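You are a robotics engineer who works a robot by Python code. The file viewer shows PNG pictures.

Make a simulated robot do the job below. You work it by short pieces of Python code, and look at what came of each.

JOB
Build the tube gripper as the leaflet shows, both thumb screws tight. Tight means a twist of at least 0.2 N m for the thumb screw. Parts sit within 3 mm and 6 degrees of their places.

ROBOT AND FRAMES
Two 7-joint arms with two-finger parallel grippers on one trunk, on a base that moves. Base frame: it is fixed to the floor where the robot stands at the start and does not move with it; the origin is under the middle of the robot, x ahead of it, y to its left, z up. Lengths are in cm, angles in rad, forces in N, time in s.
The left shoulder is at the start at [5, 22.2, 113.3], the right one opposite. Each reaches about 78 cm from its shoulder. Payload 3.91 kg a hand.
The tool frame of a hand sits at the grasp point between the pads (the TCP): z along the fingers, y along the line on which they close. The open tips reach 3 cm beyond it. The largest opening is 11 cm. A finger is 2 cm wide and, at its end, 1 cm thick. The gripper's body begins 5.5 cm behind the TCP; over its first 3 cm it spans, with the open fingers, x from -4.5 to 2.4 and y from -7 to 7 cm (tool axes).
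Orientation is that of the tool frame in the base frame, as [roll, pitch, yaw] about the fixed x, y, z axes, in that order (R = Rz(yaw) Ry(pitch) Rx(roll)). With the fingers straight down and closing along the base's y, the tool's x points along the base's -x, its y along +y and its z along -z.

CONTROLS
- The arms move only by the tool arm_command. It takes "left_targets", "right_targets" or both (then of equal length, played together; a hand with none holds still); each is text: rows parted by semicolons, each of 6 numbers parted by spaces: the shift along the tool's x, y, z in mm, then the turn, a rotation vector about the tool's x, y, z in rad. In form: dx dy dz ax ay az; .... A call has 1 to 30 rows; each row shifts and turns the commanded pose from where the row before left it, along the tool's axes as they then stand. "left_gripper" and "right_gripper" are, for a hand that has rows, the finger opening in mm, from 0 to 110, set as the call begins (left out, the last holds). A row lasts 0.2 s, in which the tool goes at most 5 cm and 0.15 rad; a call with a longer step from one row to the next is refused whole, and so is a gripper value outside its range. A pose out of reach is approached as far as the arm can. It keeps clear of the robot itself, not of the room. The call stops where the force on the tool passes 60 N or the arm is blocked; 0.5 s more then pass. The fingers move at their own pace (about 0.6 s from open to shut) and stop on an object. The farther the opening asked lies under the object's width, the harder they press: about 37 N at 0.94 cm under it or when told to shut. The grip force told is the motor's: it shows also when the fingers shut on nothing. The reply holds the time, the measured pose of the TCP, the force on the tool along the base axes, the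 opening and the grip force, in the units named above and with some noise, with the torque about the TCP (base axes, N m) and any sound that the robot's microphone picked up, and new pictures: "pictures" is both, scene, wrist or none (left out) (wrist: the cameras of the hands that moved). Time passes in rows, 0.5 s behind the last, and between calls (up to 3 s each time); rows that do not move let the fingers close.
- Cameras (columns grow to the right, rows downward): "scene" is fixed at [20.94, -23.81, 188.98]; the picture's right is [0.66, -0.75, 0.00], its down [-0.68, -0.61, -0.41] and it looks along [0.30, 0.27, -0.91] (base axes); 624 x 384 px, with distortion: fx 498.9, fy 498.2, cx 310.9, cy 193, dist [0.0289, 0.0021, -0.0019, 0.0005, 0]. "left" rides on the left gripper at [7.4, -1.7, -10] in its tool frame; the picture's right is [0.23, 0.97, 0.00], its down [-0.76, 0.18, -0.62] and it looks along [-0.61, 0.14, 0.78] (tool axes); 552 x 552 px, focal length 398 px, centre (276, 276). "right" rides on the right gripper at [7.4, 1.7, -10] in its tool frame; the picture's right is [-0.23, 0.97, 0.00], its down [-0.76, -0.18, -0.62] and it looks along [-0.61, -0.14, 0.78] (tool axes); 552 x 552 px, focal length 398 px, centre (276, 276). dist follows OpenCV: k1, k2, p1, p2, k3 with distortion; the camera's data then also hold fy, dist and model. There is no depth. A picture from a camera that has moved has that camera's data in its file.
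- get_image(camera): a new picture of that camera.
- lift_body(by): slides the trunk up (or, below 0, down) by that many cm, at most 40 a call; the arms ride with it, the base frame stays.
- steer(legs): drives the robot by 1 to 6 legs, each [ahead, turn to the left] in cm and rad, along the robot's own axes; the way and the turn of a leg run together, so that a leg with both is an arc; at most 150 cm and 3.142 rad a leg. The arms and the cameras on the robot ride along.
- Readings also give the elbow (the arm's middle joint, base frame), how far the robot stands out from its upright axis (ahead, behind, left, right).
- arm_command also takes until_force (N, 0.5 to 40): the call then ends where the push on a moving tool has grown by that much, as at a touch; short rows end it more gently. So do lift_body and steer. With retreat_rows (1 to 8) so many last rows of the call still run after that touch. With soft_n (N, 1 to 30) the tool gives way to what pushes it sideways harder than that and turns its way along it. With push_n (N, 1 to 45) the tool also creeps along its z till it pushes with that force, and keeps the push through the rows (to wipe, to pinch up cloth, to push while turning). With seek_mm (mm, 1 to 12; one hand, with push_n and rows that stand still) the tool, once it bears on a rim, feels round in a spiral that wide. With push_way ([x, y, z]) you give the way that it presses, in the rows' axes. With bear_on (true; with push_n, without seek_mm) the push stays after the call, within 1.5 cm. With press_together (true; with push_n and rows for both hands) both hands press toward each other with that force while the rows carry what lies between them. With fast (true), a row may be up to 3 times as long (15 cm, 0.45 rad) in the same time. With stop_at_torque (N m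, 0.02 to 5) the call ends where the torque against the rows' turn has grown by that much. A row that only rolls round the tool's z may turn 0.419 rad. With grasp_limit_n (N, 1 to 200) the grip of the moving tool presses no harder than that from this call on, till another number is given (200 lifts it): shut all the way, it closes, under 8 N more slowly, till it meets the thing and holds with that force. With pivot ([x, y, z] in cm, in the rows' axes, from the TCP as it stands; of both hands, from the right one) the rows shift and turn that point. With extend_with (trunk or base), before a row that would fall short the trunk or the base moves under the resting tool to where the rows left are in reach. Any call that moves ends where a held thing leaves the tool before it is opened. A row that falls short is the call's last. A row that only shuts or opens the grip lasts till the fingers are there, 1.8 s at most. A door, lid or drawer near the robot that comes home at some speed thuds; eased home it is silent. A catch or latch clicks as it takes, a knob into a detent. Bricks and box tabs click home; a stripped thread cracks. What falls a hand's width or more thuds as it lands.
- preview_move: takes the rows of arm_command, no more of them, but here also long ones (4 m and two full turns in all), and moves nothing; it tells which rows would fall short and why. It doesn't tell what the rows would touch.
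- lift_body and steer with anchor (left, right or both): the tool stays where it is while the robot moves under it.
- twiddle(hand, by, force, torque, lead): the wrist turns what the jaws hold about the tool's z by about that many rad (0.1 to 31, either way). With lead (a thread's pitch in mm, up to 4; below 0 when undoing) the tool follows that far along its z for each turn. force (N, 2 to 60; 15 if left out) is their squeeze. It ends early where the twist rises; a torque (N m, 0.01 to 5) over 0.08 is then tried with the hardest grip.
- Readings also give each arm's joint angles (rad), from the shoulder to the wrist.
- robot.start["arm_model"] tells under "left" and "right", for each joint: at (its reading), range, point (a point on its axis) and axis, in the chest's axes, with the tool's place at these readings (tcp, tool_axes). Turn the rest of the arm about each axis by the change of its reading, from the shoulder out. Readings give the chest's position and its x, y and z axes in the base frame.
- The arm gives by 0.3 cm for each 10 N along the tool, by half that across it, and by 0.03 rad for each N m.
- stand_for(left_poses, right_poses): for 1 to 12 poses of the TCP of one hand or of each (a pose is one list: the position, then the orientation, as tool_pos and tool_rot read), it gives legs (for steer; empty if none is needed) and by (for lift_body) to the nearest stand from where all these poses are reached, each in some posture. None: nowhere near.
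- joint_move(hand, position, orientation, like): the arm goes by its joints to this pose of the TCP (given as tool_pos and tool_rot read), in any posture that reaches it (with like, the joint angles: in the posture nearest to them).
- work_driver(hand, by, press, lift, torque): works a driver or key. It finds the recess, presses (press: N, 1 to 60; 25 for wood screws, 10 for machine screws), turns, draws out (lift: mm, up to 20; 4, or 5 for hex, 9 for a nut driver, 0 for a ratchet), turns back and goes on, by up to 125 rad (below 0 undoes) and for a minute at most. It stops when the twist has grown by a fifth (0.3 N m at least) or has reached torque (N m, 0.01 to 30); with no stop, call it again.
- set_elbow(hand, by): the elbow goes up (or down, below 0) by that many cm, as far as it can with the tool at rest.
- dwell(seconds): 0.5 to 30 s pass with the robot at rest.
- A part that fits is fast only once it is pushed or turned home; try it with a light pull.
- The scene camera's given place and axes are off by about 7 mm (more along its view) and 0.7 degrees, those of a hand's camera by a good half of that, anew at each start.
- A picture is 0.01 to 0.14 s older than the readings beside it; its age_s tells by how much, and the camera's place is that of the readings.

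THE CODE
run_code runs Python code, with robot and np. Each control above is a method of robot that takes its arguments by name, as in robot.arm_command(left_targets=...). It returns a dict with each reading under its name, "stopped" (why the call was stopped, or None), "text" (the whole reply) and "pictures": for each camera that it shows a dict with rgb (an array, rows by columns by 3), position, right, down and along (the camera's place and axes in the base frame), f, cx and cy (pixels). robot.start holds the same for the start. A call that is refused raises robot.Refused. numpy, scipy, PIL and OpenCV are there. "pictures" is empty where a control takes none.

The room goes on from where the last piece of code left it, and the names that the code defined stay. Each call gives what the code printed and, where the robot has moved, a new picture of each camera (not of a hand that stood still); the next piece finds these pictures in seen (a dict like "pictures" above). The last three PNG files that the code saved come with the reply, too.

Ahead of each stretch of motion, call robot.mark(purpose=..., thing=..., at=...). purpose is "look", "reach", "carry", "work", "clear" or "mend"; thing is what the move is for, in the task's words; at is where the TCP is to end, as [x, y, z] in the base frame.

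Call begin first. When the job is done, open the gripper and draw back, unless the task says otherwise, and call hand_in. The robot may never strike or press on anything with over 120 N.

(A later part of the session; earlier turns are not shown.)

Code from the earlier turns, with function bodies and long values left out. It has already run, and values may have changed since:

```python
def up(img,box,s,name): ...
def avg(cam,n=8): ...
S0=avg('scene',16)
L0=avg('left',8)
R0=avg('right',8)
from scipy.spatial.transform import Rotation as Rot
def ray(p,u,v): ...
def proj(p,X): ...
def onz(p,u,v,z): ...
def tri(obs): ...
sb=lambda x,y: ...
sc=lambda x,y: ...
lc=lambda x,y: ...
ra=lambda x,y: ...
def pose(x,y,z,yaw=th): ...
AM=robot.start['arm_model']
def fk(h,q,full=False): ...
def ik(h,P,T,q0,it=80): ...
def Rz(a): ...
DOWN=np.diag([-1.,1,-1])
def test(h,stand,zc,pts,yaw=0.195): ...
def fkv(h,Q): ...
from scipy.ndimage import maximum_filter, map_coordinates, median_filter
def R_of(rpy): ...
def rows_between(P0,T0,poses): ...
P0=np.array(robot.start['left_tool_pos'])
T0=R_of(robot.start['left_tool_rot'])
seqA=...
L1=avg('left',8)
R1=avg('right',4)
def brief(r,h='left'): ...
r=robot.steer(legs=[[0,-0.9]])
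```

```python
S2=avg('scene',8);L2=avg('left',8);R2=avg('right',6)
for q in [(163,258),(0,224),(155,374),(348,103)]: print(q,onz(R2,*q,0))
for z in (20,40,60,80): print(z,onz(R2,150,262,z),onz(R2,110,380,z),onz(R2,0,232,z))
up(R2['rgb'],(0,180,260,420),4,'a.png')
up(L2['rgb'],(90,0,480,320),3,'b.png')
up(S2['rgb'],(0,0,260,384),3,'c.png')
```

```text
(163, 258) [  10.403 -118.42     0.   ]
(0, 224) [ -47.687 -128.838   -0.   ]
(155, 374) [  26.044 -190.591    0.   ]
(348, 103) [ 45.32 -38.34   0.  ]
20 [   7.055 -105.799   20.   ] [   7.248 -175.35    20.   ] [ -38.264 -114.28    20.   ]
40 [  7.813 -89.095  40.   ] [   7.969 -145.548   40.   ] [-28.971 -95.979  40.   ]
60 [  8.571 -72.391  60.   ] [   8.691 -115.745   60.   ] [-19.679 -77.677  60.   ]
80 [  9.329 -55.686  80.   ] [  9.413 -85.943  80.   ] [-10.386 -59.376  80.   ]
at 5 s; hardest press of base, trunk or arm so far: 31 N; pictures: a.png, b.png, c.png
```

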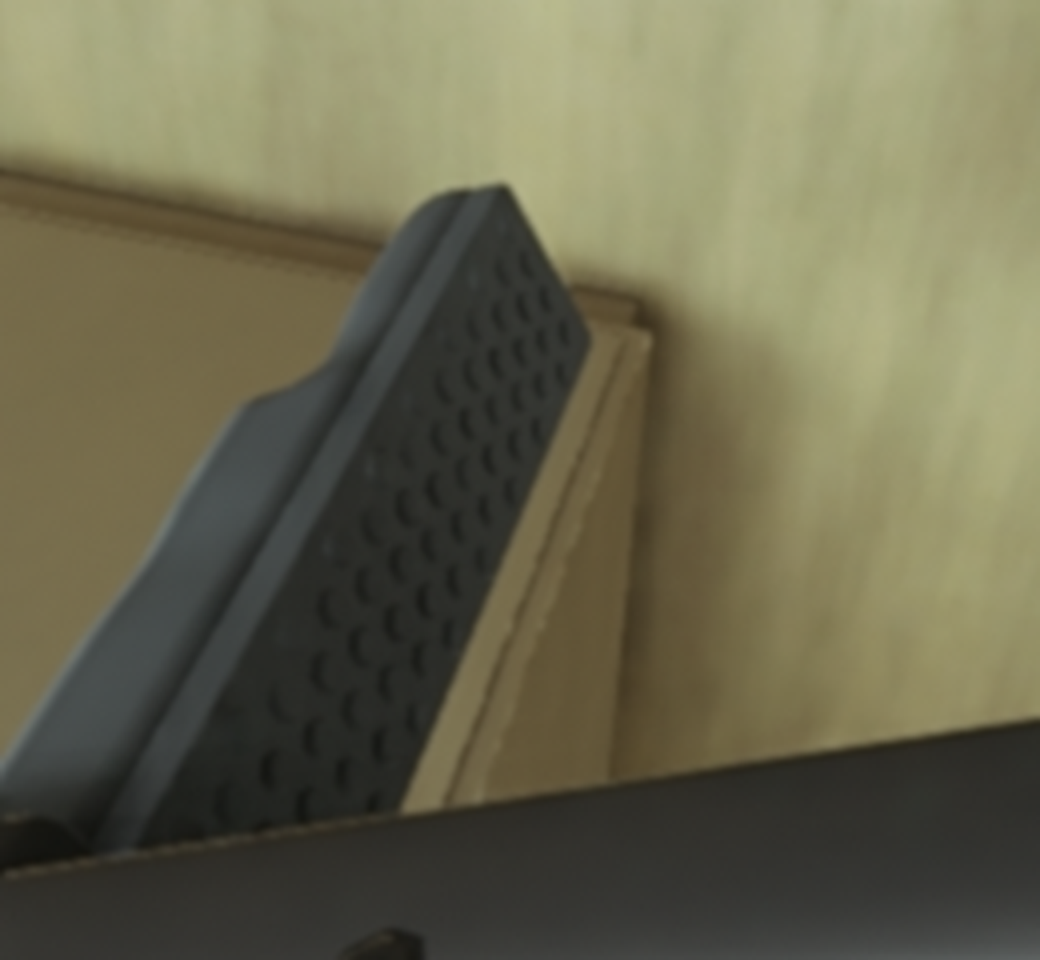

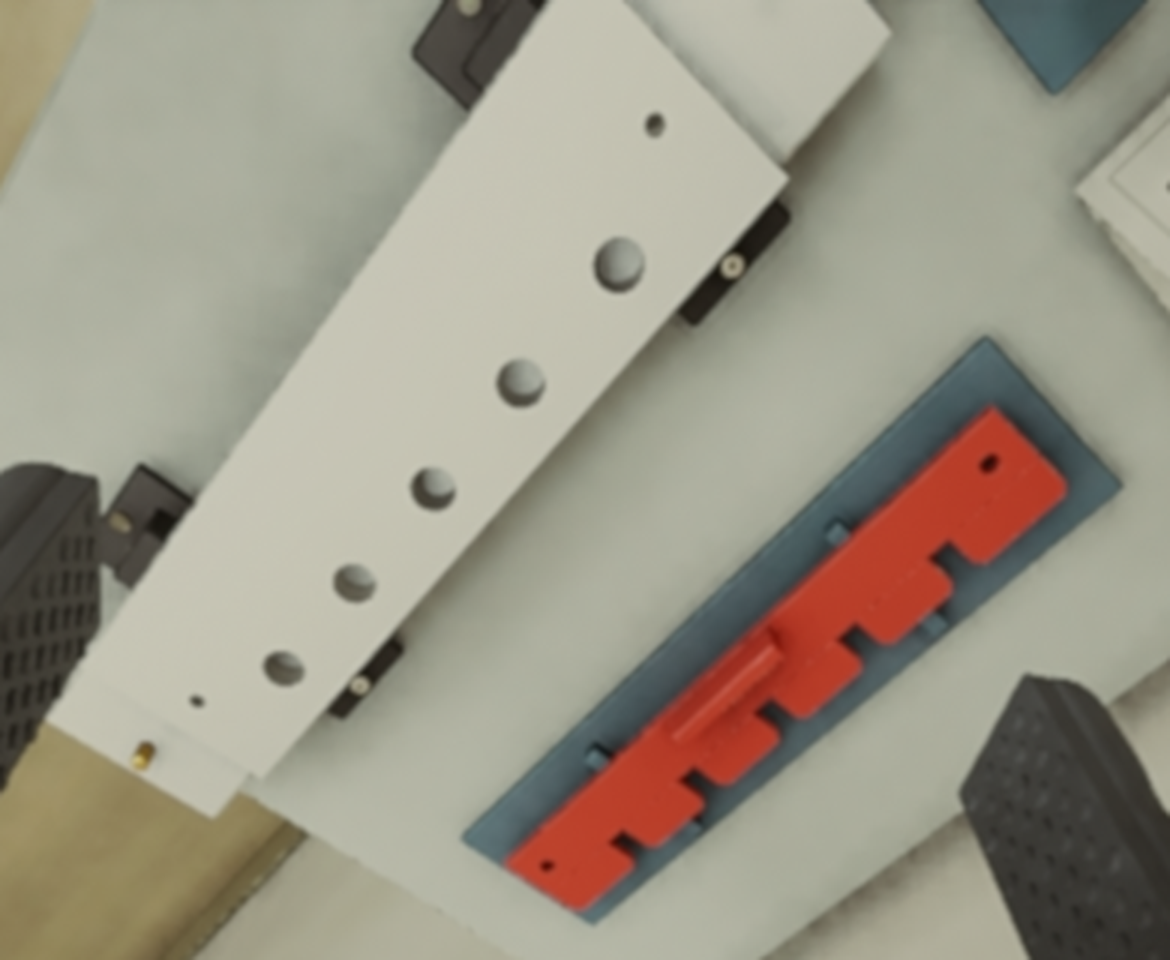

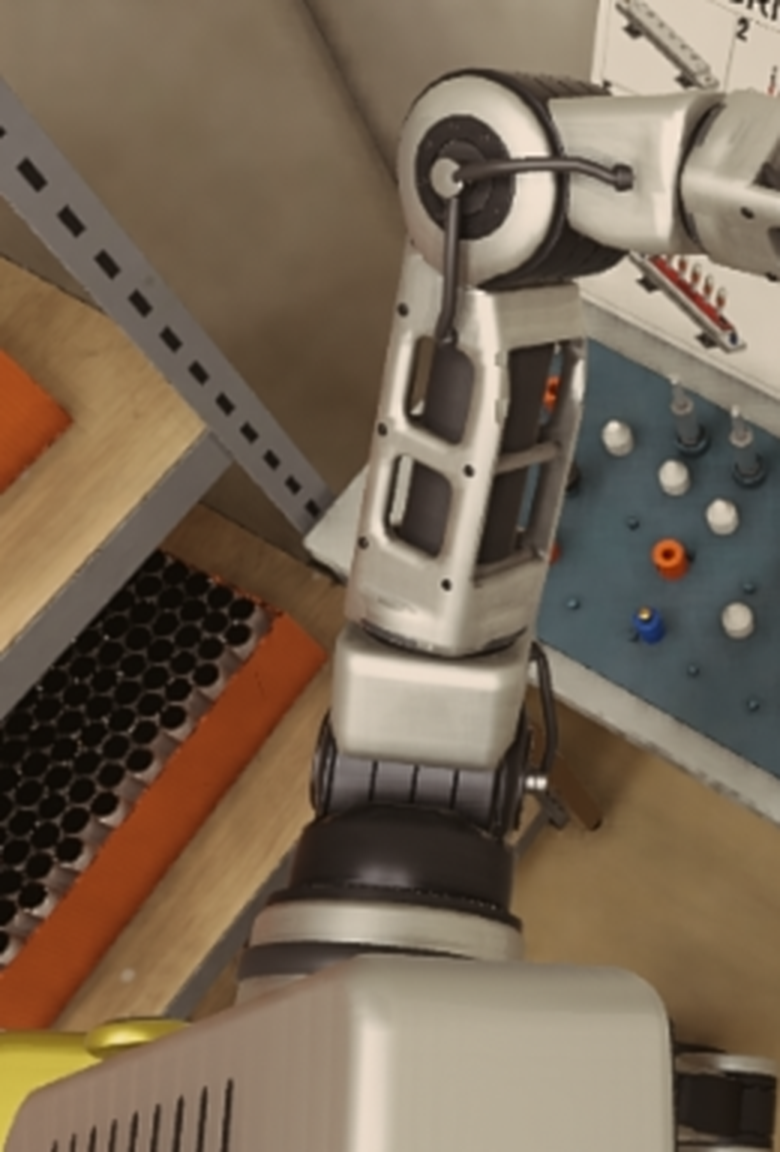

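```python
for st in [(-1,-24,-0.65),(-2,-25,-0.65),(-1,-26,-0.6)]:
  for zc in (117,121):
    x,y,hd=st
    ps=[(Rz(-hd)@(np.array(p)-[x,y,zc]),Rz(0.195-hd)@DOWN) for p in seqA]
    q=AM['left']['at'];o=[];els=[]
    for P,T in ps:
        q,e,mg=ik('left',P,T,q,60);o.append('X' if e>.2 else '%.2f(j%d)'%(mg.min(),mg.argmin()+1))
        els.append(Rz(hd)@fk('left',q,True)[2][3]+[x,y,zc])
    print(st,zc,' '.join(o)); print('  elbows',els[-4].round(),els[-3].round(),els[-2].round(), 'q',q)
```

```text
(-1, -24, -0.65) 117 0.50(j2) 0.65(j2) 0.50(j2) 0.21(j2) 0.17(j1) 0.21(j2) 0.09(j1) X 0.09(j1) 0.00(j2) X 0.00(j2) X 0.17(j6) X X 0.22(j6) 0.14(j6) 0.14(j6)
  elbows [ 33.  15. 113.] [ 30.  15. 106.] [ 12.  16. 103.] q [-0.96   0.512  1.366  1.971  1.118 -1.87   0.173]
(-1, -24, -0.65) 121 0.54(j2) 0.71(j2) 0.55(j2) 0.38(j6) 0.54(j6) 0.40(j6) 0.35(j6) 0.63(j6) 0.34(j6) 0.42(j6) 0.58(j6) 0.42(j6) 0.23(j2) 0.34(j4) 0.22(j2) 0.47(j6) 0.55(j2) 0.21(j2) 0.29(j2)
  elbows [ 25.  19. 125.] [ 26.  18. 114.] [ 15.  20. 126.] q [ 0.782  2.271 -1.826  1.929  1.893 -0.612  0.262]
(-2, -25, -0.65) 117 0.51(j2) 0.67(j2) 0.51(j2) 0.22(j2) 0.18(j1) 0.22(j2) 0.04(j1) X 0.04(j1) 0.02(j2) X 0.02(j2) X 0.17(j6) X 0.08(j6) 0.33(j6) 0.60(j6) 0.60(j4)
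  elbows [ 33.  14. 117.] [ 33.  13. 109.] [ 43.   1. 115.] q [ 1.728  0.665  1.808  1.911 -1.578 -1.215 -1.715]
(-2, -25, -0.65) 121 0.56(j2) 0.73(j2) 0.57(j2) 0.37(j6) 0.54(j6) 0.39(j6) 0.34(j6) 0.51(j4) 0.34(j6) 0.42(j6) 0.58(j6) 0.41(j6) 0.24(j2) 0.39(j4) 0.24(j2) 0.43(j6) 0.30(j4) 0.21(j2) 0.30(j2)
  elbows [ 27.  17. 124.] [ 29.  15. 114.] [ 13.  19. 123.] q [ 0.89   2.267 -1.847  1.869  1.865 -0.7    0.244]
(-1, -26, -0.6) 117 0.52(j6) 0.70(j2) 0.52(j6) 0.19(j2) 0.16(j1) 0.19(j2) 0.04(j1) X 0.04(j1) X X X X 0.18(j6) X 0.06(j6) 0.31(j6) 0.15(j6) 0.15(j6)
  elbows [ 32.  14. 116.] [ 31.  14. 108.] [ 12.  16. 103.] q [-0.94   0.582  1.337  1.913  1.116 -1.861  0.143]
(-1, -26, -0.6) 121 0.58(j2) 0.76(j2) 0.59(j6) 0.38(j6) 0.54(j6) 0.40(j6) 0.35(j6) 0.55(j4) 0.34(j6) 0.42(j6) 0.58(j6) 0.42(j6) 0.28(j2) 0.39(j4) 0.27(j2) 0.44(j6) 0.30(j4) 0.24(j2) 0.32(j2)
  elbows [ 27.  17. 125.] [ 29.  15. 114.] [ 13.  19. 122.] q [ 0.935  2.247 -1.827  1.871  1.812 -0.749  0.258]
at 5 s; hardest press of base, trunk or arm so far: 31 N; pictures: none, as the robot has not moved
```

```python
robot.mark(purpose='reach',thing='stand for the tube gripper',at=[50,-21.5,124.7])
r=robot.steer(legs=[[0,-0.735],[25,0],[0,0.98]]); print(r['text'])
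P0=np.array(r['left_tool_pos']);T0=R_of(r['left_tool_rot'])
for dz in (0,4):
    ps=[(np.array(p)-[0,0,dz],Rz(0.195)@DOWN) for p in seqA]
    print(dz,robot.preview_move(left_targets=rows_between(P0,T0,ps))['text'])
```

```text
time_s: 11.4
left_tool_pos: [49.83, -22.19, 124.6]
left_tool_rot: [-3.139, -0.003, 2.476]
left_contact_force: [0.3, -0.6, -0.6]
left_wrist_torque: [-0.01, -0.03, 0.03]
left_grip_width: 11.01
left_gripper_force: 0.0
left_joint angles: [-0.25, 2.349, 0.548, 1.546, 2.332, -1.737, 0.365]
left_elbow: [34.34, 1.49, 137.52]
right_tool_pos: [17.65, -44.97, 116.23]
right_tool_rot: [3.141, -0.001, 2.476]
right_contact_force: [-0.6, -0.4, -0.5]
right_wrist_torque: [-0.02, -0.02, -0.03]
right_grip_width: 11.0
right_gripper_force: 0.1
right_joint angles: [1.92, 0.374, -1.237, 2.025, -1.061, 1.815, -1.37]
right_elbow: [3.74, -69.08, 127.19]
trunk travel left (down, up): [-41.2, 7.1]
robot x, y, heading: [-1.4, -24.77, -0.662]
stands out: [43.4, 29.3, 49.9, 37.5]
chest position: [-1.72, -24.9, 116.92]
chest axes: [[0.7861, -0.6181, 0.0], [0.6181, 0.7861, 0.0001], [-0.0001, -0.0001, 1.0]]
hardest press of base, trunk or arm so far: 31 N
stops so far: 1
0 every row is in reach
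4 every row is in reach
at 11 s; hardest press of base, trunk or arm so far: 31 N; pictures: scene, right, left
```

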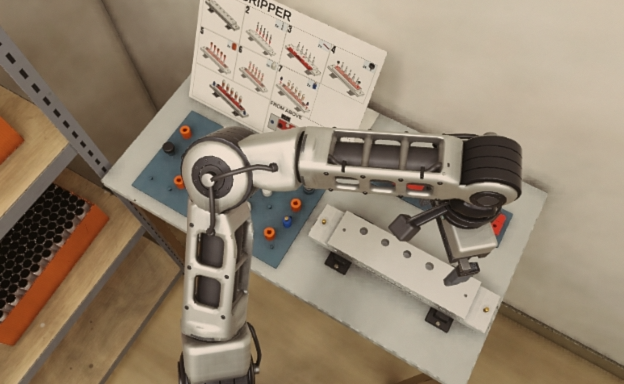

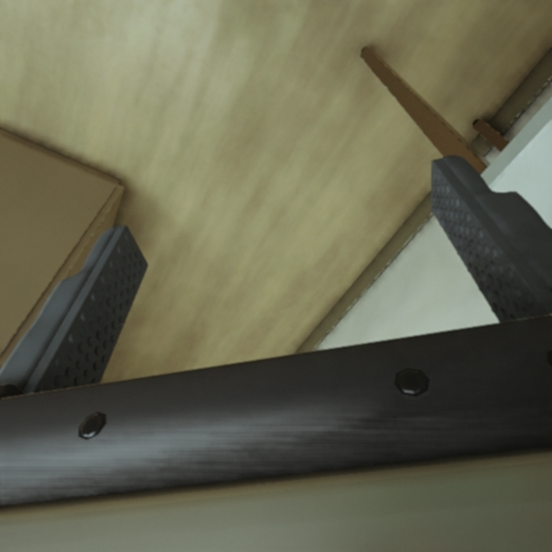

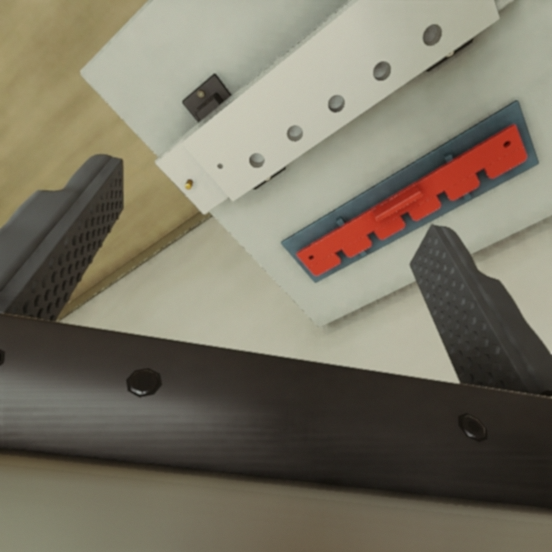

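```python
CAMP=np.array([7.4,-1.7,-10.])
def camM(p): return np.array([p['right'],p['down'],p['along']],float).T
def ortho(M):
    U,_,V=np.linalg.svd(M);return U@V
def snap(cam='left',n=8):
    ps=[robot.get_image(camera=cam)['pictures'][cam] for i in range(n)]
    q=dict(ps[-1]);f=np.mean([p['rgb'].astype(np.float32) for p in ps],0)
    q['f32']=f;q['rgb']=np.clip(f+.5,0,255).astype(np.uint8)
    q['position']=np.mean([p['position'] for p in ps],0);M=ortho(np.mean([camM(p) for p in ps],0))
    q['right'],q['down'],q['along']=M.T;q['psd']=np.std([p['position'] for p in ps],0);q['asd']=np.std([p['along'] for p in ps],0)
    return q
L3=snap('left',12);S3=snap('scene',6)
print(L3['position'],L3['psd'],L3['asd'],seen['left']['position'])
print(T0.T@(L3['position']-P0),T0.T@camM(L3))
s=robot.start;Ts=R_of(s['left_tool_rot']);print(Ts.T@(s['pictures']['left']['position']-s['left_tool_pos']),Ts.T@camM(s['pictures']['left']))
print(L0['position'],Ts.T@(L0['position']-s['left_tool_pos']),Ts.T@camM(L0))
up(L3['rgb'],(140,0,552,300),3,'a.png')
up(L3['rgb'],(0,140,160,330),6,'b.png')
up(L3['rgb'],(392,210,552,400),6,'c.png')
```

```text
[ 43.07 -18.99 134.65] [0. 0. 0.] [0. 0. 0.] [ 43.07 -18.99 134.65]
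[  7.323  -1.684 -10.024] [[ 0.23  -0.761 -0.607]
 [ 0.973  0.18   0.143]
 [-0.    -0.624  0.782]]
[  7.443  -1.722 -10.211] [[ 0.226 -0.76  -0.609]
 [ 0.974  0.178  0.14 ]
 [ 0.002 -0.625  0.781]]
[ 31.41  32.23 130.71] [  7.443  -1.722 -10.211] [[ 0.226 -0.76  -0.609]
 [ 0.974  0.178  0.14 ]
 [ 0.002 -0.625  0.781]]
at 11 s; hardest press of base, trunk or arm so far: 31 N; pictures: a.png, b.png, c.png
```

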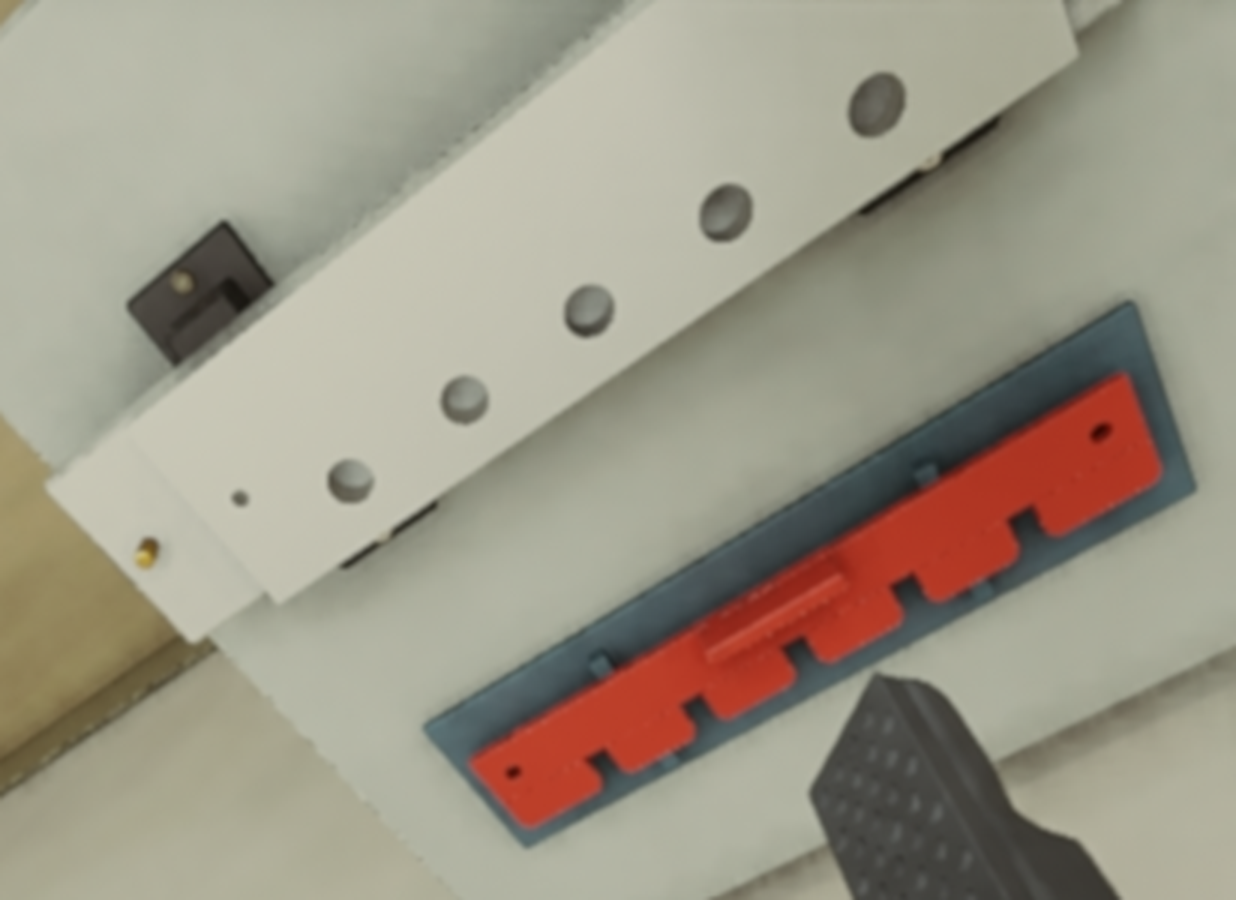

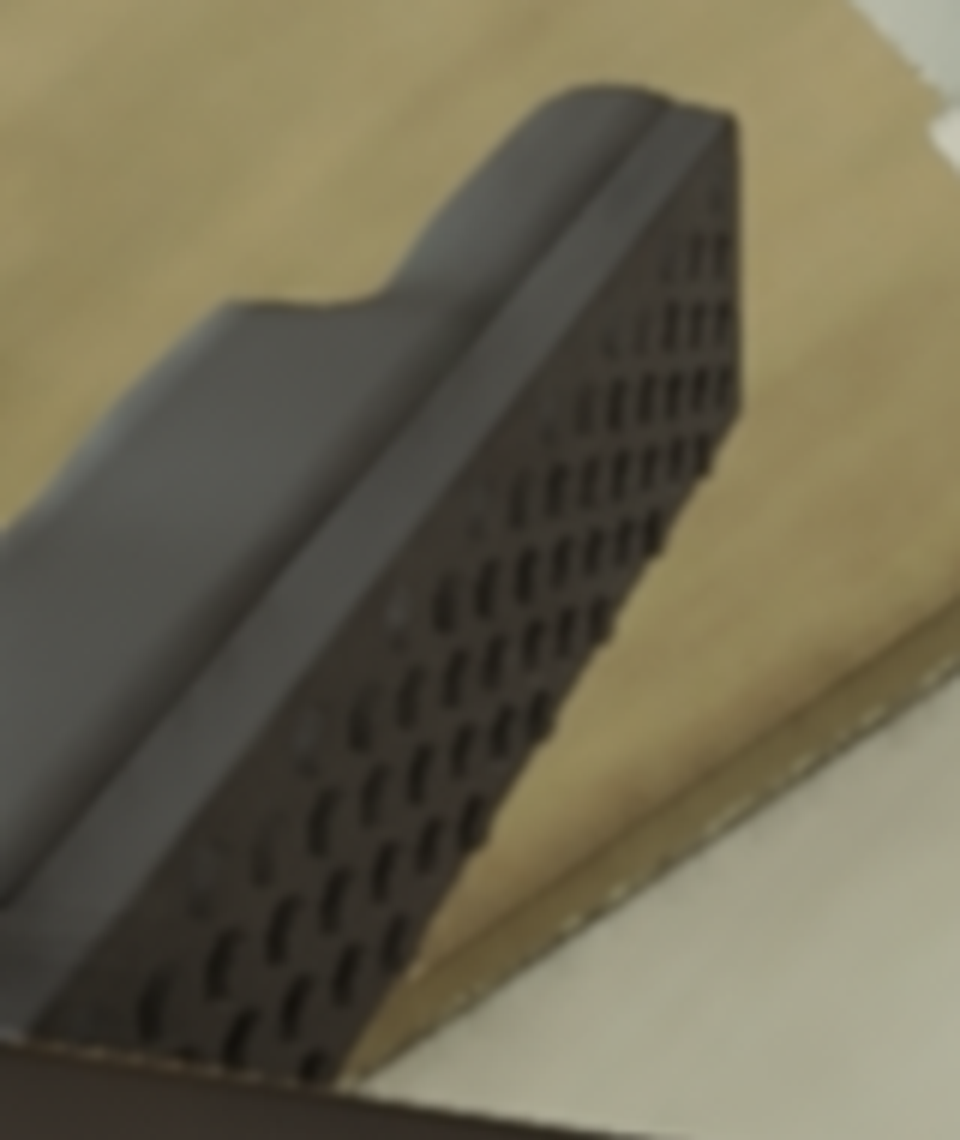

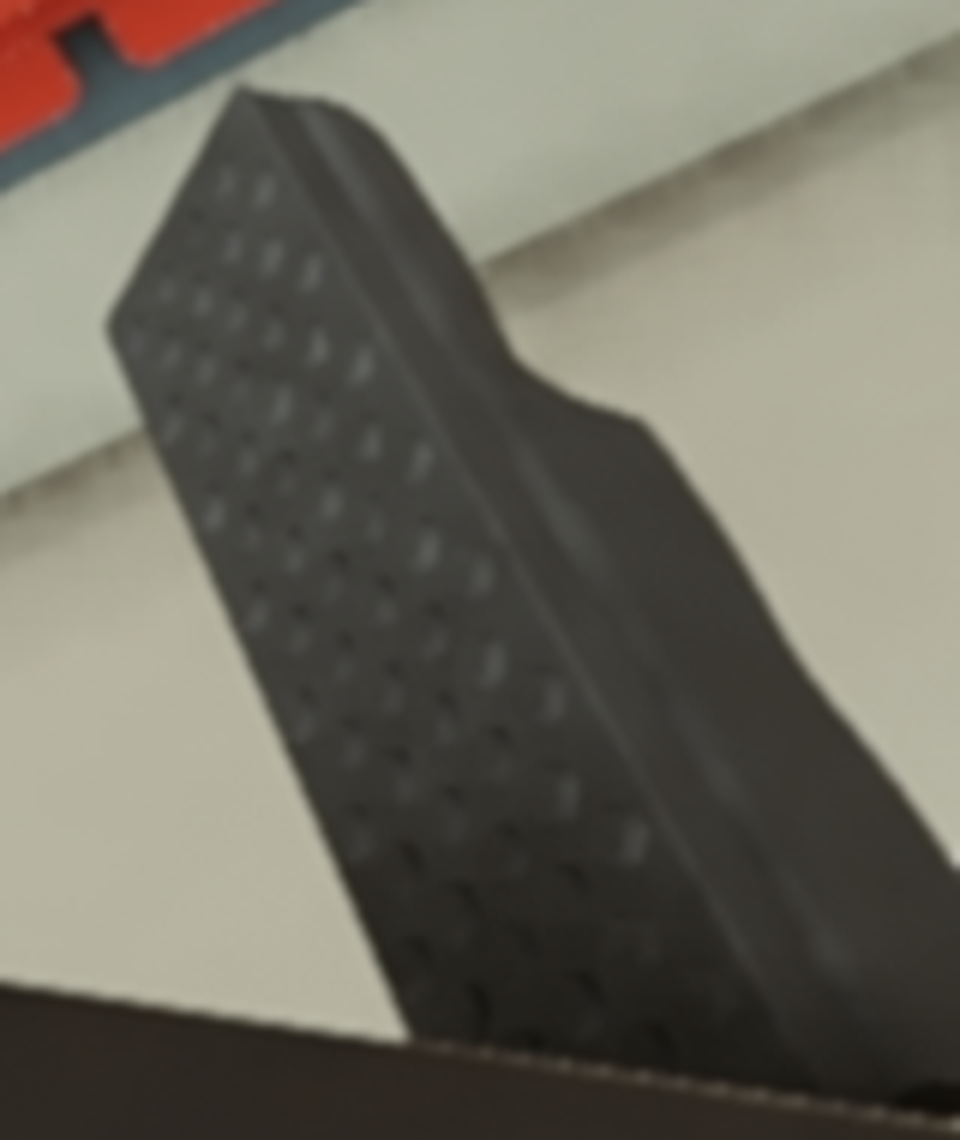

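```python
YAW=0.195
CAMR=np.array([[0.2272,-0.7605,-0.6083],[0.9739,0.1775,0.1419],[0,-0.6247,0.7809]])
# nominal mount: looks at a point on the tool axis
_r=np.array([1.7,7.4,0])/np.hypot(1.7,7.4);_h=np.array([-7.4,1.7,0])/np.hypot(1.7,7.4)
_s=0.6240;_c=np.sqrt(1-_s**2);_al=_h*_s+np.array([0,0,_c]);CAMR=np.array([_r,np.cross(_al,_r),_al]).T
print(CAMR)
ST=dict(P=P0.copy(),T=T0.copy(),r=r)
def note_r(r):
    ST['r']=r;ST['Pm']=np.array(r['left_tool_pos'],float);ST['Tm']=R_of(r['left_tool_rot'])
    if r['stopped']: ST['P']=ST['Pm'].copy();ST['T']=ST['Tm'].copy()
def smooth_path(pts,blend):
    pts=[np.array(p,float) for p in pts];out=[pts[0]]
    for i in range(1,len(pts)-1):
        a,b,c=pts[i-1],pts[i],pts[i+1];la=np.linalg.norm(b-a);lc=np.linalg.norm(c-b)
        bl=blend[i-1] if hasattr(blend,'__len__') else blend
        ra_=min(bl,la*(1 if i==1 else .5));rc=min(bl,lc*(1 if i==len(pts)-2 else .5))
        p0=b+(a-b)*ra_/max(la,1e-9);p2=b+(c-b)*rc/max(lc,1e-9)
        out+=[(1-t)**2*p0+2*t*(1-t)*b+t*t*p2 for t in np.linspace(0,1,12)]
    out.append(pts[-1]);return np.array(out)
def plan(way,T1=None,v=3.6,acc=1.3,blend=4,turn=(0,1),vend=None):
    C=smooth_path([ST['P']]+list(way),blend);s=np.r_[0,np.cumsum(np.linalg.norm(np.diff(C,axis=0),axis=1))];L=s[-1]
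    T1=ST['T'] if T1 is None else T1;rv=Rot.from_matrix(ST['T'].T@T1).as_rotvec();ang=np.linalg.norm(rv)
    for n in range(1,31):
        k=np.arange(n);w=np.minimum(np.minimum((k+.7)*acc,(n-k-.4)*acc),v)
        f=np.cumsum(w)/w.sum();g=np.clip((f-turn[0])/(turn[1]-turn[0]),0,1)
        if w.sum()>=L and np.diff(np.r_[0,g]).max()*ang<=0.14: break
    return [(np.array([np.interp(fi*L,s,C[:,j]) for j in range(3)]),ST['T']@Rot.from_rotvec(rv*gi).as_matrix()) for fi,gi in zip(f,g)]
def run(poses,grip=None,still=0,quiet=False,**kw):
    poses=list(poses) if len(poses) else [];poses+=[poses[-1] if poses else (ST['P'],ST['T'])]*still
    if grip is not None: kw['left_gripper']=grip
    r=robot.arm_command(left_targets=rows_between(ST['P'],ST['T'],poses),**kw)
    ST['P']=poses[-1][0].copy();ST['T']=poses[-1][1].copy();note_r(r)
    if not quiet: brief(r)
    return r
def TD(yaw=None): return Rz(YAW if yaw is None else yaw)@DOWN
def toolpose(p):
    T=ortho(camM(p)@CAMR.T);return np.array(p['position'])-T@CAMP,T
def show_pose(p):
    P,T=toolpose(p);print('cam-derived',P,'rot err',Rot.from_matrix(T@ST['T'].T).as_rotvec(),'cmd',ST['P'],'meas',ST['Pm'])
robot.mark(purpose='reach',thing='first pin',at=[52.5,-12,106])
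r=run(plan([(52.5,-12,106)],TD()),grip=28)
L4=snap();show_pose(L4)
```

```text
[[ 0.224 -0.762 -0.608]
 [ 0.975  0.175  0.14 ]
 [ 0.    -0.624  0.781]]
time_s:13.6 | tool_pos:[52.56, -11.99, 105.97] | tool_rot:[-3.136, 0.0, -2.946] | contact_force:[-0.4, 0.0, -0.5] | wrist_torque:[-0.01, -0.03, -0.02] | grip_width:2.85 | gripper_force:0.0 | joint angles:[0.038, 1.958, -0.061, 1.897, 1.937, -1.428, 1.141] | chest position:[-1.71, -24.89, 116.92]
   >> left joints allow a turn about the tool's z of: [4.189, -2.269]
cam-derived [ 52.555 -12.042 105.955] rot err [-0.005  0.     0.005] cmd [ 52.5 -12.  106. ] meas [ 52.56 -11.99 105.97]
at 14 s; hardest press of base, trunk or arm so far: 31 N; pictures: scene, left
```

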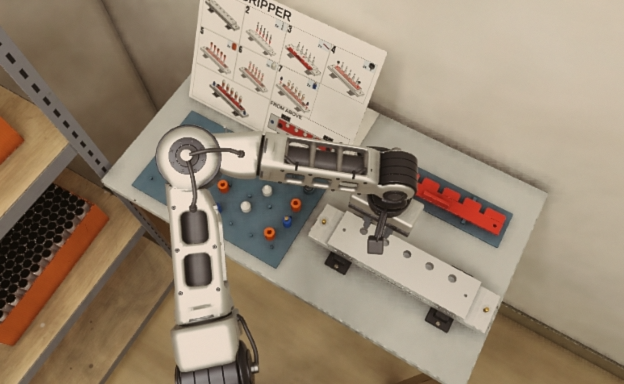

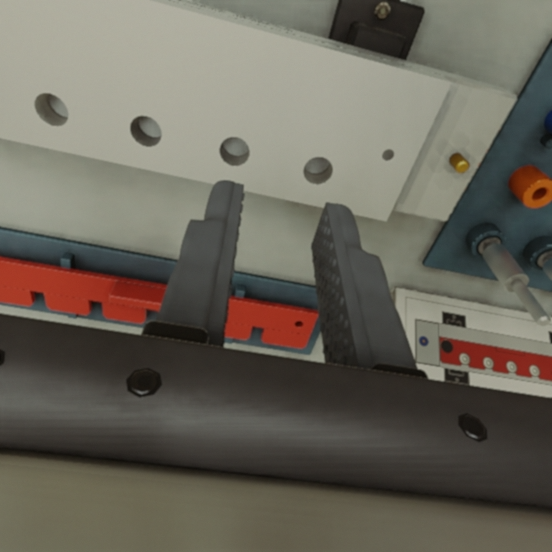

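```python
from scipy.optimize import least_squares
from scipy.ndimage import gaussian_filter
PAIRS=[(np.array(s['left_tool_pos']),Ts,L0),(P0,T0,L3),(ST['Pm'],ST['Tm'],L4),(np.array([38.81,33.97,126.54]),R_of([-3.138,-0.002,-3.14]),L1),(np.array([50.7,-9.09,124.68]),R_of([-3.139,-0.002,2.246]),L2)]
for P,T,p in PAIRS: print(T.T@(p['position']-P),Rot.from_matrix(T.T@camM(p)@CAMR.T).as_rotvec()*1000)
def projv(p,X):
    X=np.atleast_2d(np.array(X,float));c=(X-p['position'])@camM(p);x=c[:,0]/c[:,2];y=c[:,1]/c[:,2]
    if 'dist' in p:
        k1,k2,p1,p2,_=p['dist'];r2=x*x+y*y;g=1+k1*r2+k2*r2*r2
        x,y=x*g+2*p1*x*y+p2*(r2+2*x*x),y*g+p1*(r2+2*y*y)+2*p2*x*y
    return np.c_[p['cx']+p['f']*x,p['cy']+p.get('fy',p['f'])*y]
def samp(p,uv,order=1):
    f=p['f32'];return np.stack([map_coordinates(f[...,c],[uv[...,1]-.5,uv[...,0]-.5],order=order,mode='nearest') for c in range(3)],-1)
def fit_circle(p,uv,z,r0,band=0.35,ang=None,fixr=False,sign=0,ch=None,its=4):
    c=onz(p,uv[0],uv[1],z);r=r0
    A=np.linspace(0,2*np.pi,72,endpoint=False) if ang is None else np.asarray(ang)
    D=np.c_[np.cos(A),np.sin(A),0*A]
    for it in range(its):
        b=band*(1 if it<2 else .6);rr=np.linspace(max(r-b,0.01),r+b,41)
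        X=c+D[:,None,:]*rr[None,:,None];I=samp(p,projv(p,X.reshape(-1,3)).reshape(len(A),41,2),3)
        g=np.gradient(gaussian_filter(I,(0,1.2,0),mode='nearest'),axis=1)
        G_=np.linalg.norm(g,axis=2) if sign==0 else sign*(g@np.array(ch if ch is not None else [1,1,1.]))
        k=G_[:,1:-1].argmax(1)+1;i=np.arange(len(A));a0,a1,a2=G_[i,k-1],G_[i,k],G_[i,k+1]
        re=rr[k]+(rr[1]-rr[0])*np.clip(.5*(a0-a2)/np.minimum(a0-2*a1+a2,-1e-9),-1,1)
        E=c[:2]+D[:,:2]*re[:,None];w=np.sqrt(np.clip(a1/np.median(a1),0,1.2))
        so=least_squares(lambda x:w*(np.linalg.norm(E-x[:2],axis=1)-(r0 if fixr else x[2])),[c[0],c[1],r],loss='cauchy',f_scale=0.02)
        c=np.array([so.x[0],so.x[1],z]);r=r0 if fixr else so.x[2]
    return projv(p,c)[0],c,r,np.median(np.abs(so.fun))
PIC=dict(S0=S0,L0=L0,L1=L1,L2=L2,L3=L3,L4=L4,R0=R0,R1=R1)
OBS=[]
def addc(pn,name,uv,z,r0,**k):
    u,c,r,e=fit_circle(PIC[pn],uv,z,r0,**k);OBS.append((pn,name,u));print(pn,name,u,'shift',(u-uv).round(1),'r %.3f e %.3f'%(r,e))
for pn,lst in dict(L2=[(296.3,88),(263.5,127.5),(234.3,162.7),(208.2,194.3),(184.6,222.7)],L3=[(432.3,34.7),(382,71),(336.3,103.5),(295,133),(257,160)],L4=[(318,170),(234.5,151),(145.5,131),(51,109)],R1=[(282,318.5),(246,330),(211.5,341),(179,351),(148,361)],S0=[sc(*q)[1:] for q in [(344,454),(451,512),(561,570),(673,631),(786,692)]]).items():
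    for i,uv in enumerate(lst): addc(pn,'H%d'%(i+1),np.array(uv),93.5,0.8,sign=1)
for pn,n,uv in [('L2','S1',(308.3,41.5)),('L2','S2',(155.6,233.7)),('L3','S2',(220,166)),('L4','S1',(388,154.5)),('R0','S1',ra(386,948)[1:]),('R1','S1',(303.5,299.5)),('S0','S1',sc(246,449)[1:]),('S0','S2',sc(853,778)[1:])]:
    addc(pn,n,np.array(uv),93.5,0.3,band=0.25,sign=1)
for pn,n,uv in [('L2','A',(419.8,154.3)),('L2','B',(272.3,288.6)),('L3','A',(507,143.7)),('L3','B',(311.3,257.3)),('L4','A',(298.5,323.5)),('S0','A',sc(437,153)[1:]),('S0','B',sc(999,428)[1:])]:
    addc(pn,n,np.array(uv),88.2,0.3,band=0.25,sign=1)
for pn,n,uv in [('L0','O1',(294.2,156.5)),('L0','O2',(226.5,28)),('L0','O3',(130.7,75)),('L1','O1',(292,136)),('L1','O2',(233,20)),('L1','O3',(149,62)),('L1','O5',(8,98)),('L4','O5',(540,193)),('R0','O4',ra(937,352)[1:]),('R0','O5',ra(953,701)[1:]),('R1','O4',(401,189)),('R1','O5',(405,255))]+[('S0',n,sb(*q)[1:]) for n,q in [('O1',(324,150)),('O2',(294,402)),('O3',(513,424)),('O4',(746,661)),('O5',(878,516))]]:
    addc(pn,n,np.array(uv),90.2,0.42,band=0.25,sign=1)
up(L4['rgb'],(180,130,400,300),6,'a.png')
up(L4['rgb'],(400,130,552,400),5,'b.png')
```

```text
[  7.443  -1.722 -10.211] [ 2.115 -1.362 -2.45 ]
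[  7.323  -1.684 -10.024] [ 0.088  0.392 -6.216]
[ 7.398 -1.791 -9.99 ] [-0.946  0.908 -4.238]
[ 7.293 -1.614 -9.99 ] [ 0.628 -0.452 -3.276]
[  7.25   -1.616 -10.021] [ 1.787 -0.825 -5.178]
L2 H1 [296.55   88.436] shift [0.2 0.4] r 0.821 e 0.005
L2 H2 [263.676 127.861] shift [0.2 0.4] r 0.812 e 0.006
L2 H3 [234.525 163.063] shift [0.2 0.4] r 0.800 e 0.008
L2 H4 [208.199 194.589] shift [-0.   0.3] r 0.792 e 0.007
L2 H5 [184.665 223.008] shift [0.1 0.3] r 0.792 e 0.007
L3 H1 [432.354  35.272] shift [0.1 0.6] r 0.826 e 0.005
L3 H2 [382.055  71.246] shift [0.1 0.2] r 0.822 e 0.006
L3 H3 [336.428 103.736] shift [0.1 0.2] r 0.815 e 0.006
L3 H4 [294.957 133.486] shift [-0.   0.5] r 0.820 e 0.005
L3 H5 [256.893 160.568] shift [-0.1  0.6] r 0.818 e 0.006
L4 H1 [318.044 170.908] shift [0.  0.9] r 0.853 e 0.003
L4 H2 [234.674 151.765] shift [0.2 0.8] r 0.850 e 0.003
L4 H3 [146.044 131.615] shift [0.5 0.6] r 0.850 e 0.005
L4 H4 [ 51.637 110.057] shift [0.6 1.1] r 0.853 e 0.005
R1 H1 [282.046 318.861] shift [0.  0.4] r 0.778 e 0.008
R1 H2 [245.968 330.338] shift [-0.   0.3] r 0.770 e 0.007
R1 H3 [211.802 341.253] shift [0.3 0.3] r 0.760 e 0.012
R1 H4 [179.15  351.494] shift [0.2 0.5] r 0.774 e 0.009
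R1 H5 [148.209 361.43 ] shift [0.2 0.4] r 0.769 e 0.008
S0 H1 [363.841 231.154] shift [0.  0.4] r 0.815 e 0.013
S0 H2 [385.175 242.525] shift [-0.   0.1] r 0.795 e 0.014
S0 H3 [407.087 254.268] shift [-0.1  0.3] r 0.804 e 0.007
S0 H4 [429.505 266.174] shift [-0.1 -0. ] r 0.827 e 0.012
S0 H5 [452.191 278.469] shift [-0.   0.1] r 0.817 e 0.010
L2 S1 [308.439  41.921] shift [0.1 0.4] r 0.291 e 0.009
L2 S2 [155.702 233.83 ] shift [0.1 0.1] r 0.235 e 0.008
L3 S2 [220.155 166.27 ] shift [0.2 0.3] r 0.273 e 0.004
L4 S1 [388.14  154.986] shift [0.1 0.5] r 0.326 e 0.004
R0 S1 [307.297 339.946] shift [0.1 0.3] r 0.244 e 0.006
R1 S1 [303.676 299.796] shift [0.2 0.3] r 0.245 e 0.007
S0 S1 [344.283 229.903] shift [0.1 0.1] r 0.301 e 0.015
S0 S2 [465.664 295.64 ] shift [0.1 0. ] r 0.268 e 0.011
L2 A [419.776 154.77 ] shift [-0.   0.5] r 0.336 e 0.013
L2 B [272.484 288.795] shift [0.2 0.2] r 0.299 e 0.015
L3 A [507.159 144.418] shift [0.2 0.7] r 0.370 e 0.017
L3 B [311.201 257.58 ] shift [-0.1  0.3] r 0.315 e 0.021
L4 A [299.019 324.136] shift [0.5 0.6] r 0.370 e 0.007
S0 A [382.441 170.824] shift [0.  0.2] r 0.325 e 0.012
S0 B [494.677 225.736] shift [-0.1  0.1] r 0.334 e 0.015
L0 O1 [294.367 156.682] shift [0.2 0.2] r 0.454 e 0.009
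L0 O2 [226.379  28.858] shift [-0.1  0.9] r 0.460 e 0.012
L0 O3 [131.222  75.115] shift [0.5 0.1] r 0.448 e 0.011
L1 O1 [292.367 136.716] shift [0.4 0.7] r 0.441 e 0.010
L1 O2 [232.841  20.522] shift [-0.2  0.5] r 0.451 e 0.008
L1 O3 [148.304  61.755] shift [-0.7 -0.2] r 0.441 e 0.012
L1 O5 [ 5.888 99.602] shift [-2.1  1.6] r 0.465 e 0.013
L4 O5 [539.706 193.568] shift [-0.3  0.6] r 0.446 e 0.010
R0 O4 [417.458 220.874] shift [0.1 0.5] r 0.426 e 0.015
R0 O5 [420.798 290.429] shift [0.2 0.2] r 0.411 e 0.015
R1 O4 [400.184 189.823] shift [-0.8  0.8] r 0.440 e 0.011
R1 O5 [405.255 255.137] shift [0.3 0.1] r 0.406 e 0.018
S0 O1 [184.919 129.992] shift [ 0.1 -0. ] r 0.484 e 0.015
S0 O2 [179.003 180.333] shift [ 0.2 -0.1] r 0.435 e 0.008
S0 O3 [222.87  184.861] shift [0.3 0.1] r 0.451 e 0.012
S0 O4 [269.258 232.101] shift [ 0.1 -0.1] r 0.477 e 0.013
S0 O5 [295.678 203.267] shift [0.1 0.1] r 0.465 e 0.027
at 14 s; hardest press of base, trunk or arm so far: 31 N; pictures: a.png, b.png
```

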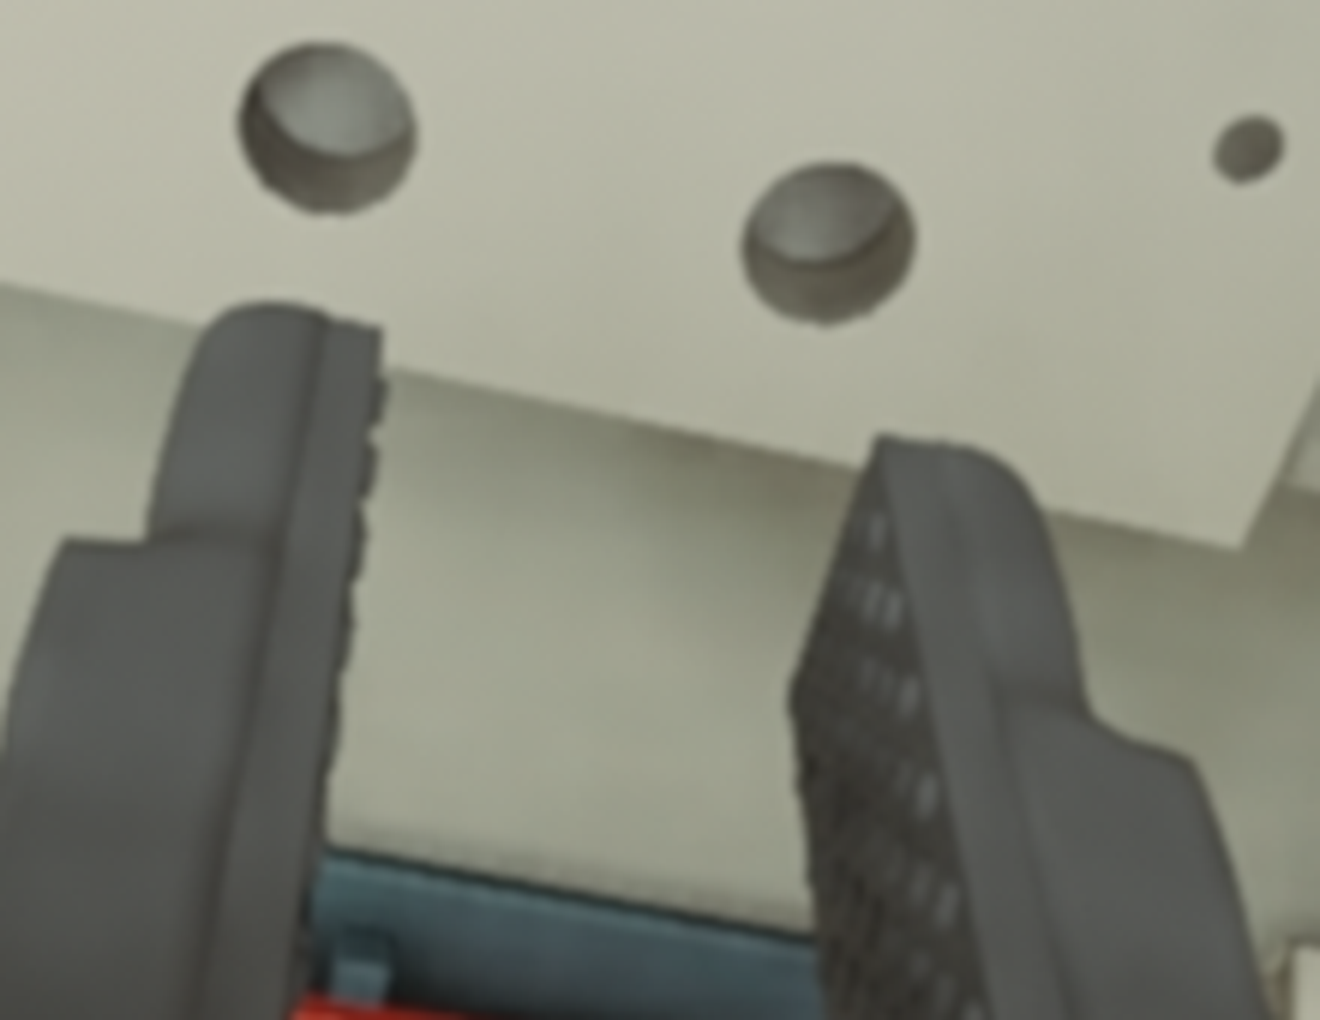

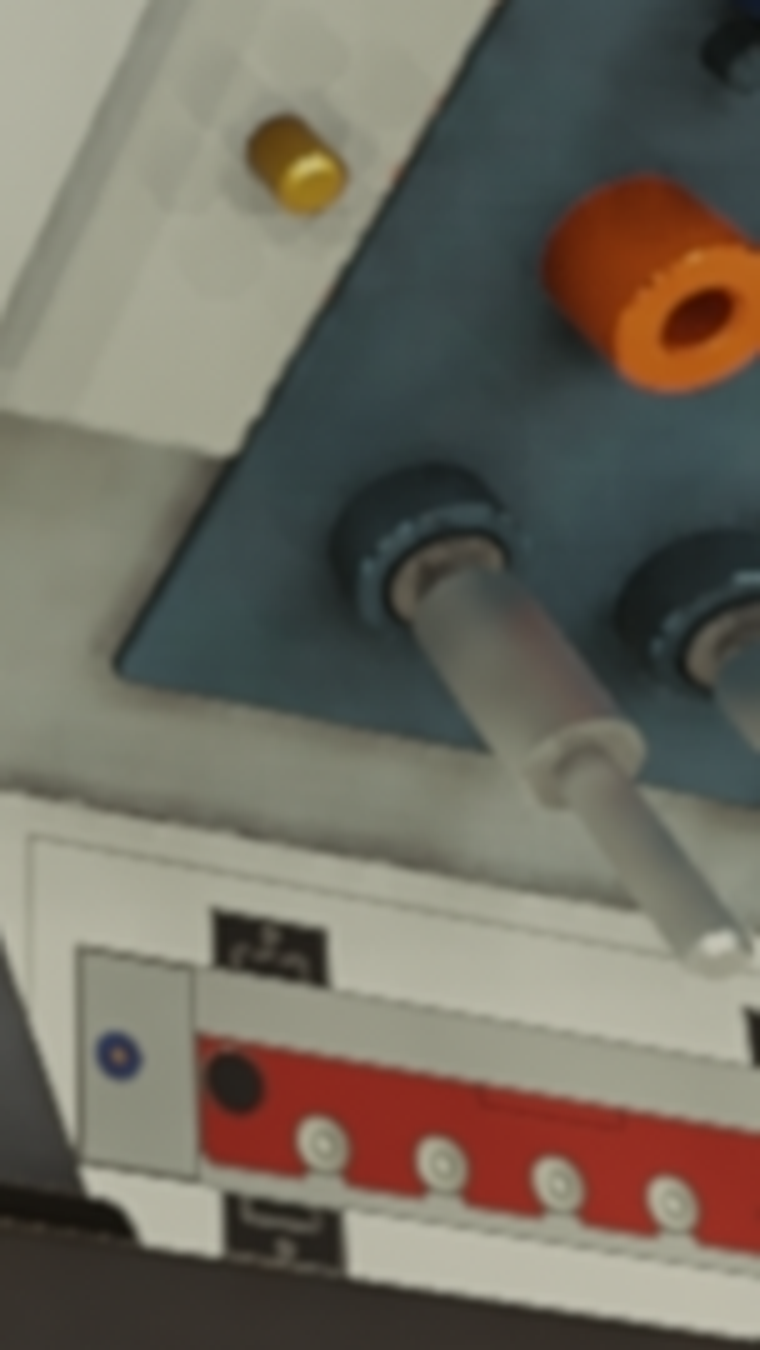

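```python
CAMR=Rot.from_rotvec([0,0,-0.0040]).as_matrix()@CAMR; CAMP=np.array([7.36,-1.70,-10.0])
FOBS=[((122.5,158.8),1,-1,11.01),((123.5,208.3),-1,-1,11.01),((432.3,223.8),1,1,11.01),((409.7,264.2),-1,1,11.01),((243.7,184.5),1,-1,2.85),((326.3,202.3),1,1,2.85),((311.2,245),-1,1,2.85)]
def corr(p,x,xp=None):
    # x: shift (cm) and turn (rad) in the camera's own axes
    q=dict(p);M=ortho(camM(p));pos=np.array(p['position'])+M@x[:3];M=M@Rot.from_rotvec(x[3:6]).as_matrix()
    if xp is not None: pos=pos+xp[:3];M=Rot.from_rotvec(xp[3:6]).as_matrix()@M
    q['position']=pos;q['right'],q['down'],q['along']=M.T;return q
TOOLCAM=dict(position=CAMP,right=CAMR[:,0],down=CAMR[:,1],along=CAMR[:,2],f=398.3,cx=276.,cy=276.)
def bundle(sp=0.01,sr=0.0002,verbose=True,zprior={}):
    names=sorted({o[1] for o in OBS});pn=sorted({o[0] for o in OBS if o[0][0]!='S'});ci=dict(L=0,R=6,S=12)
    X0=[]
    for n in names:
        ob=[(PIC[a],*u) for a,b,u in OBS if b==n];X0.append(tri(ob)[0])
    x0=np.r_[np.zeros(18),1,3,0,np.ravel(X0),np.zeros(6*len(pn))];nl=21+3*len(names)
    grp={}
    for a,b,u in OBS: grp.setdefault(a,[]).append((names.index(b),u))
    def res(x,det=False):
        X=x[21:nl].reshape(-1,3);XP=x[nl:].reshape(-1,6);out=[];d={}
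        for a,l in grp.items():
            q=corr(PIC[a],x[ci[a[0]]:ci[a[0]]+6],XP[pn.index(a)] if a in pn else None)
            e=projv(q,X[[i for i,u in l]])-np.array([u for i,u in l]);out.append(e.ravel()/0.2);d[a]=e
        q=corr(TOOLCAM,x[:6]);e=projv(q,[(sx*x[18],sy*(o/2+x[20]),x[19]) for u,sx,sy,o in FOBS])-np.array([f[0] for f in FOBS]);out.append(e.ravel()/0.6);d['fing']=e
        out+=[x[:18]/np.r_[[.3]*3,[.006]*3,[.3]*3,[.006]*3,[.6]*3,[.01]*3],(x[18:21]-[1,3,0])/[.1,.15,.1],(XP/np.r_[[sp]*3,[sr]*3]).ravel()]
        for g in ('H1 H2 H3 H4 H5 S1 S2','O1 O2 O3 O4 O5','A B'):
            z=X[[names.index(n) for n in g.split() if n in names],2];out.append((z-z.mean())/0.01)
        return d if det else np.concatenate(out)
    so=least_squares(res,x0,loss='soft_l1',f_scale=2,x_scale='jac');x=so.x
    cov=np.linalg.inv(so.jac.T@so.jac);sd=np.sqrt(np.diag(cov))
    LM={n:x[21+3*i:24+3*i] for i,n in enumerate(names)}
    if verbose:
        print('cost',so.cost,'n',len(so.fun)-len(x));print('L',x[:3],x[3:6]*1e3,'sd',sd[:3],sd[3:6]*1e3);print('R',x[6:12],'S',x[12:18],'fing',x[18:21],sd[18:21])
        print({a:round(float(np.sqrt((e**2).mean())),2) for a,e in res(x,True).items()})
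        print({n:v.round(2).tolist() for n,v in LM.items()})
    return x,LM,dict(zip(pn,x[nl:].reshape(-1,6)))
x,LM,XP=bundle(); x2,LM2,XP2=bundle(0.06,0.001); print(XP2)
```

```text
cost 30.345262406807954 n 98
L [-0.077 -0.045  0.319] [-1.013 -4.956  1.504] sd [0.017 0.08  0.105] [0.827 0.844 0.489]
R [-0.119  0.515  0.029  0.007  0.002 -0.   ] S [-0.221  0.032 -0.295  0.005  0.003  0.004] fing [0.952 2.997 0.062] [0.01  0.126 0.014]
{'L2': 0.14, 'L3': 0.09, 'L4': 0.09, 'R1': 0.09, 'S0': 0.07, 'R0': 0.23, 'L0': 0.14, 'L1': 0.2, 'fing': 0.24}
{'A': [68.71, -2.79, 90.18], 'B': [74.01, -28.52, 90.18], 'H1': [53.52, -9.21, 94.21], 'H2': [54.44, -13.94, 94.21], 'H3': [55.35, -18.67, 94.21], 'H4': [56.27, -23.4, 94.21], 'H5': [57.18, -28.13, 94.21], 'O1': [46.82, 37.43, 90.86], 'O2': [37.25, 29.0, 90.86], 'O3': [42.75, 21.1, 90.85], 'O4': [41.47, 5.98, 90.86], 'O5': [49.97, 6.22, 90.86], 'S1': [51.1, -6.11, 94.21], 'S2': [56.09, -31.95, 94.21]}
cost 12.965712297472507 n 98
L [-0.085 -0.016  0.296] [-0.183 -4.592  1.4  ] sd [0.026 0.084 0.109] [1.998 1.567 1.076]
R [ 0.017  0.157  0.085 -0.    -0.001  0.001] S [-0.258  0.01  -0.374  0.005  0.003  0.004] fing [0.952 2.972 0.063] [0.01  0.127 0.017]
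{'L2': 0.07, 'L3': 0.06, 'L4': 0.05, 'R1': 0.07, 'S0': 0.08, 'R0': 0.09, 'L0': 0.08, 'L1': 0.11, 'fing': 0.24}
{'A': [68.73, -2.75, 90.14], 'B': [74.04, -28.52, 90.14], 'H1': [53.53, -9.18, 94.18], 'H2': [54.44, -13.92, 94.18], 'H3': [55.36, -18.66, 94.18], 'H4': [56.28, -23.41, 94.18], 'H5': [57.19, -28.14, 94.18], 'O1': [46.78, 37.43, 90.91], 'O2': [37.22, 29.0, 90.91], 'O3': [42.71, 21.12, 90.91], 'O4': [41.43, 5.99, 90.91], 'O5': [49.94, 6.22, 90.91], 'S1': [51.1, -6.08, 94.18], 'S2': [56.1, -31.96, 94.18]}
{'L0': array([ 0.006,  0.016, -0.045,  0.   ,  0.   , -0.   ]), 'L1': array([-0.011, -0.017,  0.04 , -0.   ,  0.   ,  0.   ]), 'L2': array([ 0.017,  0.004, -0.031,  0.001,  0.   ,  0.   ]), 'L3': array([ 0.014, -0.019,  0.022, -0.001,  0.   ,  0.   ]), 'L4': array([-0.03 ,  0.016,  0.009,  0.   , -0.   , -0.   ]), 'R0': array([ 0.016, -0.017,  0.036, -0.   , -0.   ,  0.   ]), 'R1': array([-0.009,  0.016, -0.035,  0.   ,  0.   , -0.   ])}
at 14 s; hardest press of base, trunk or arm so far: 31 N; pictures: none, as the robot has not moved
```

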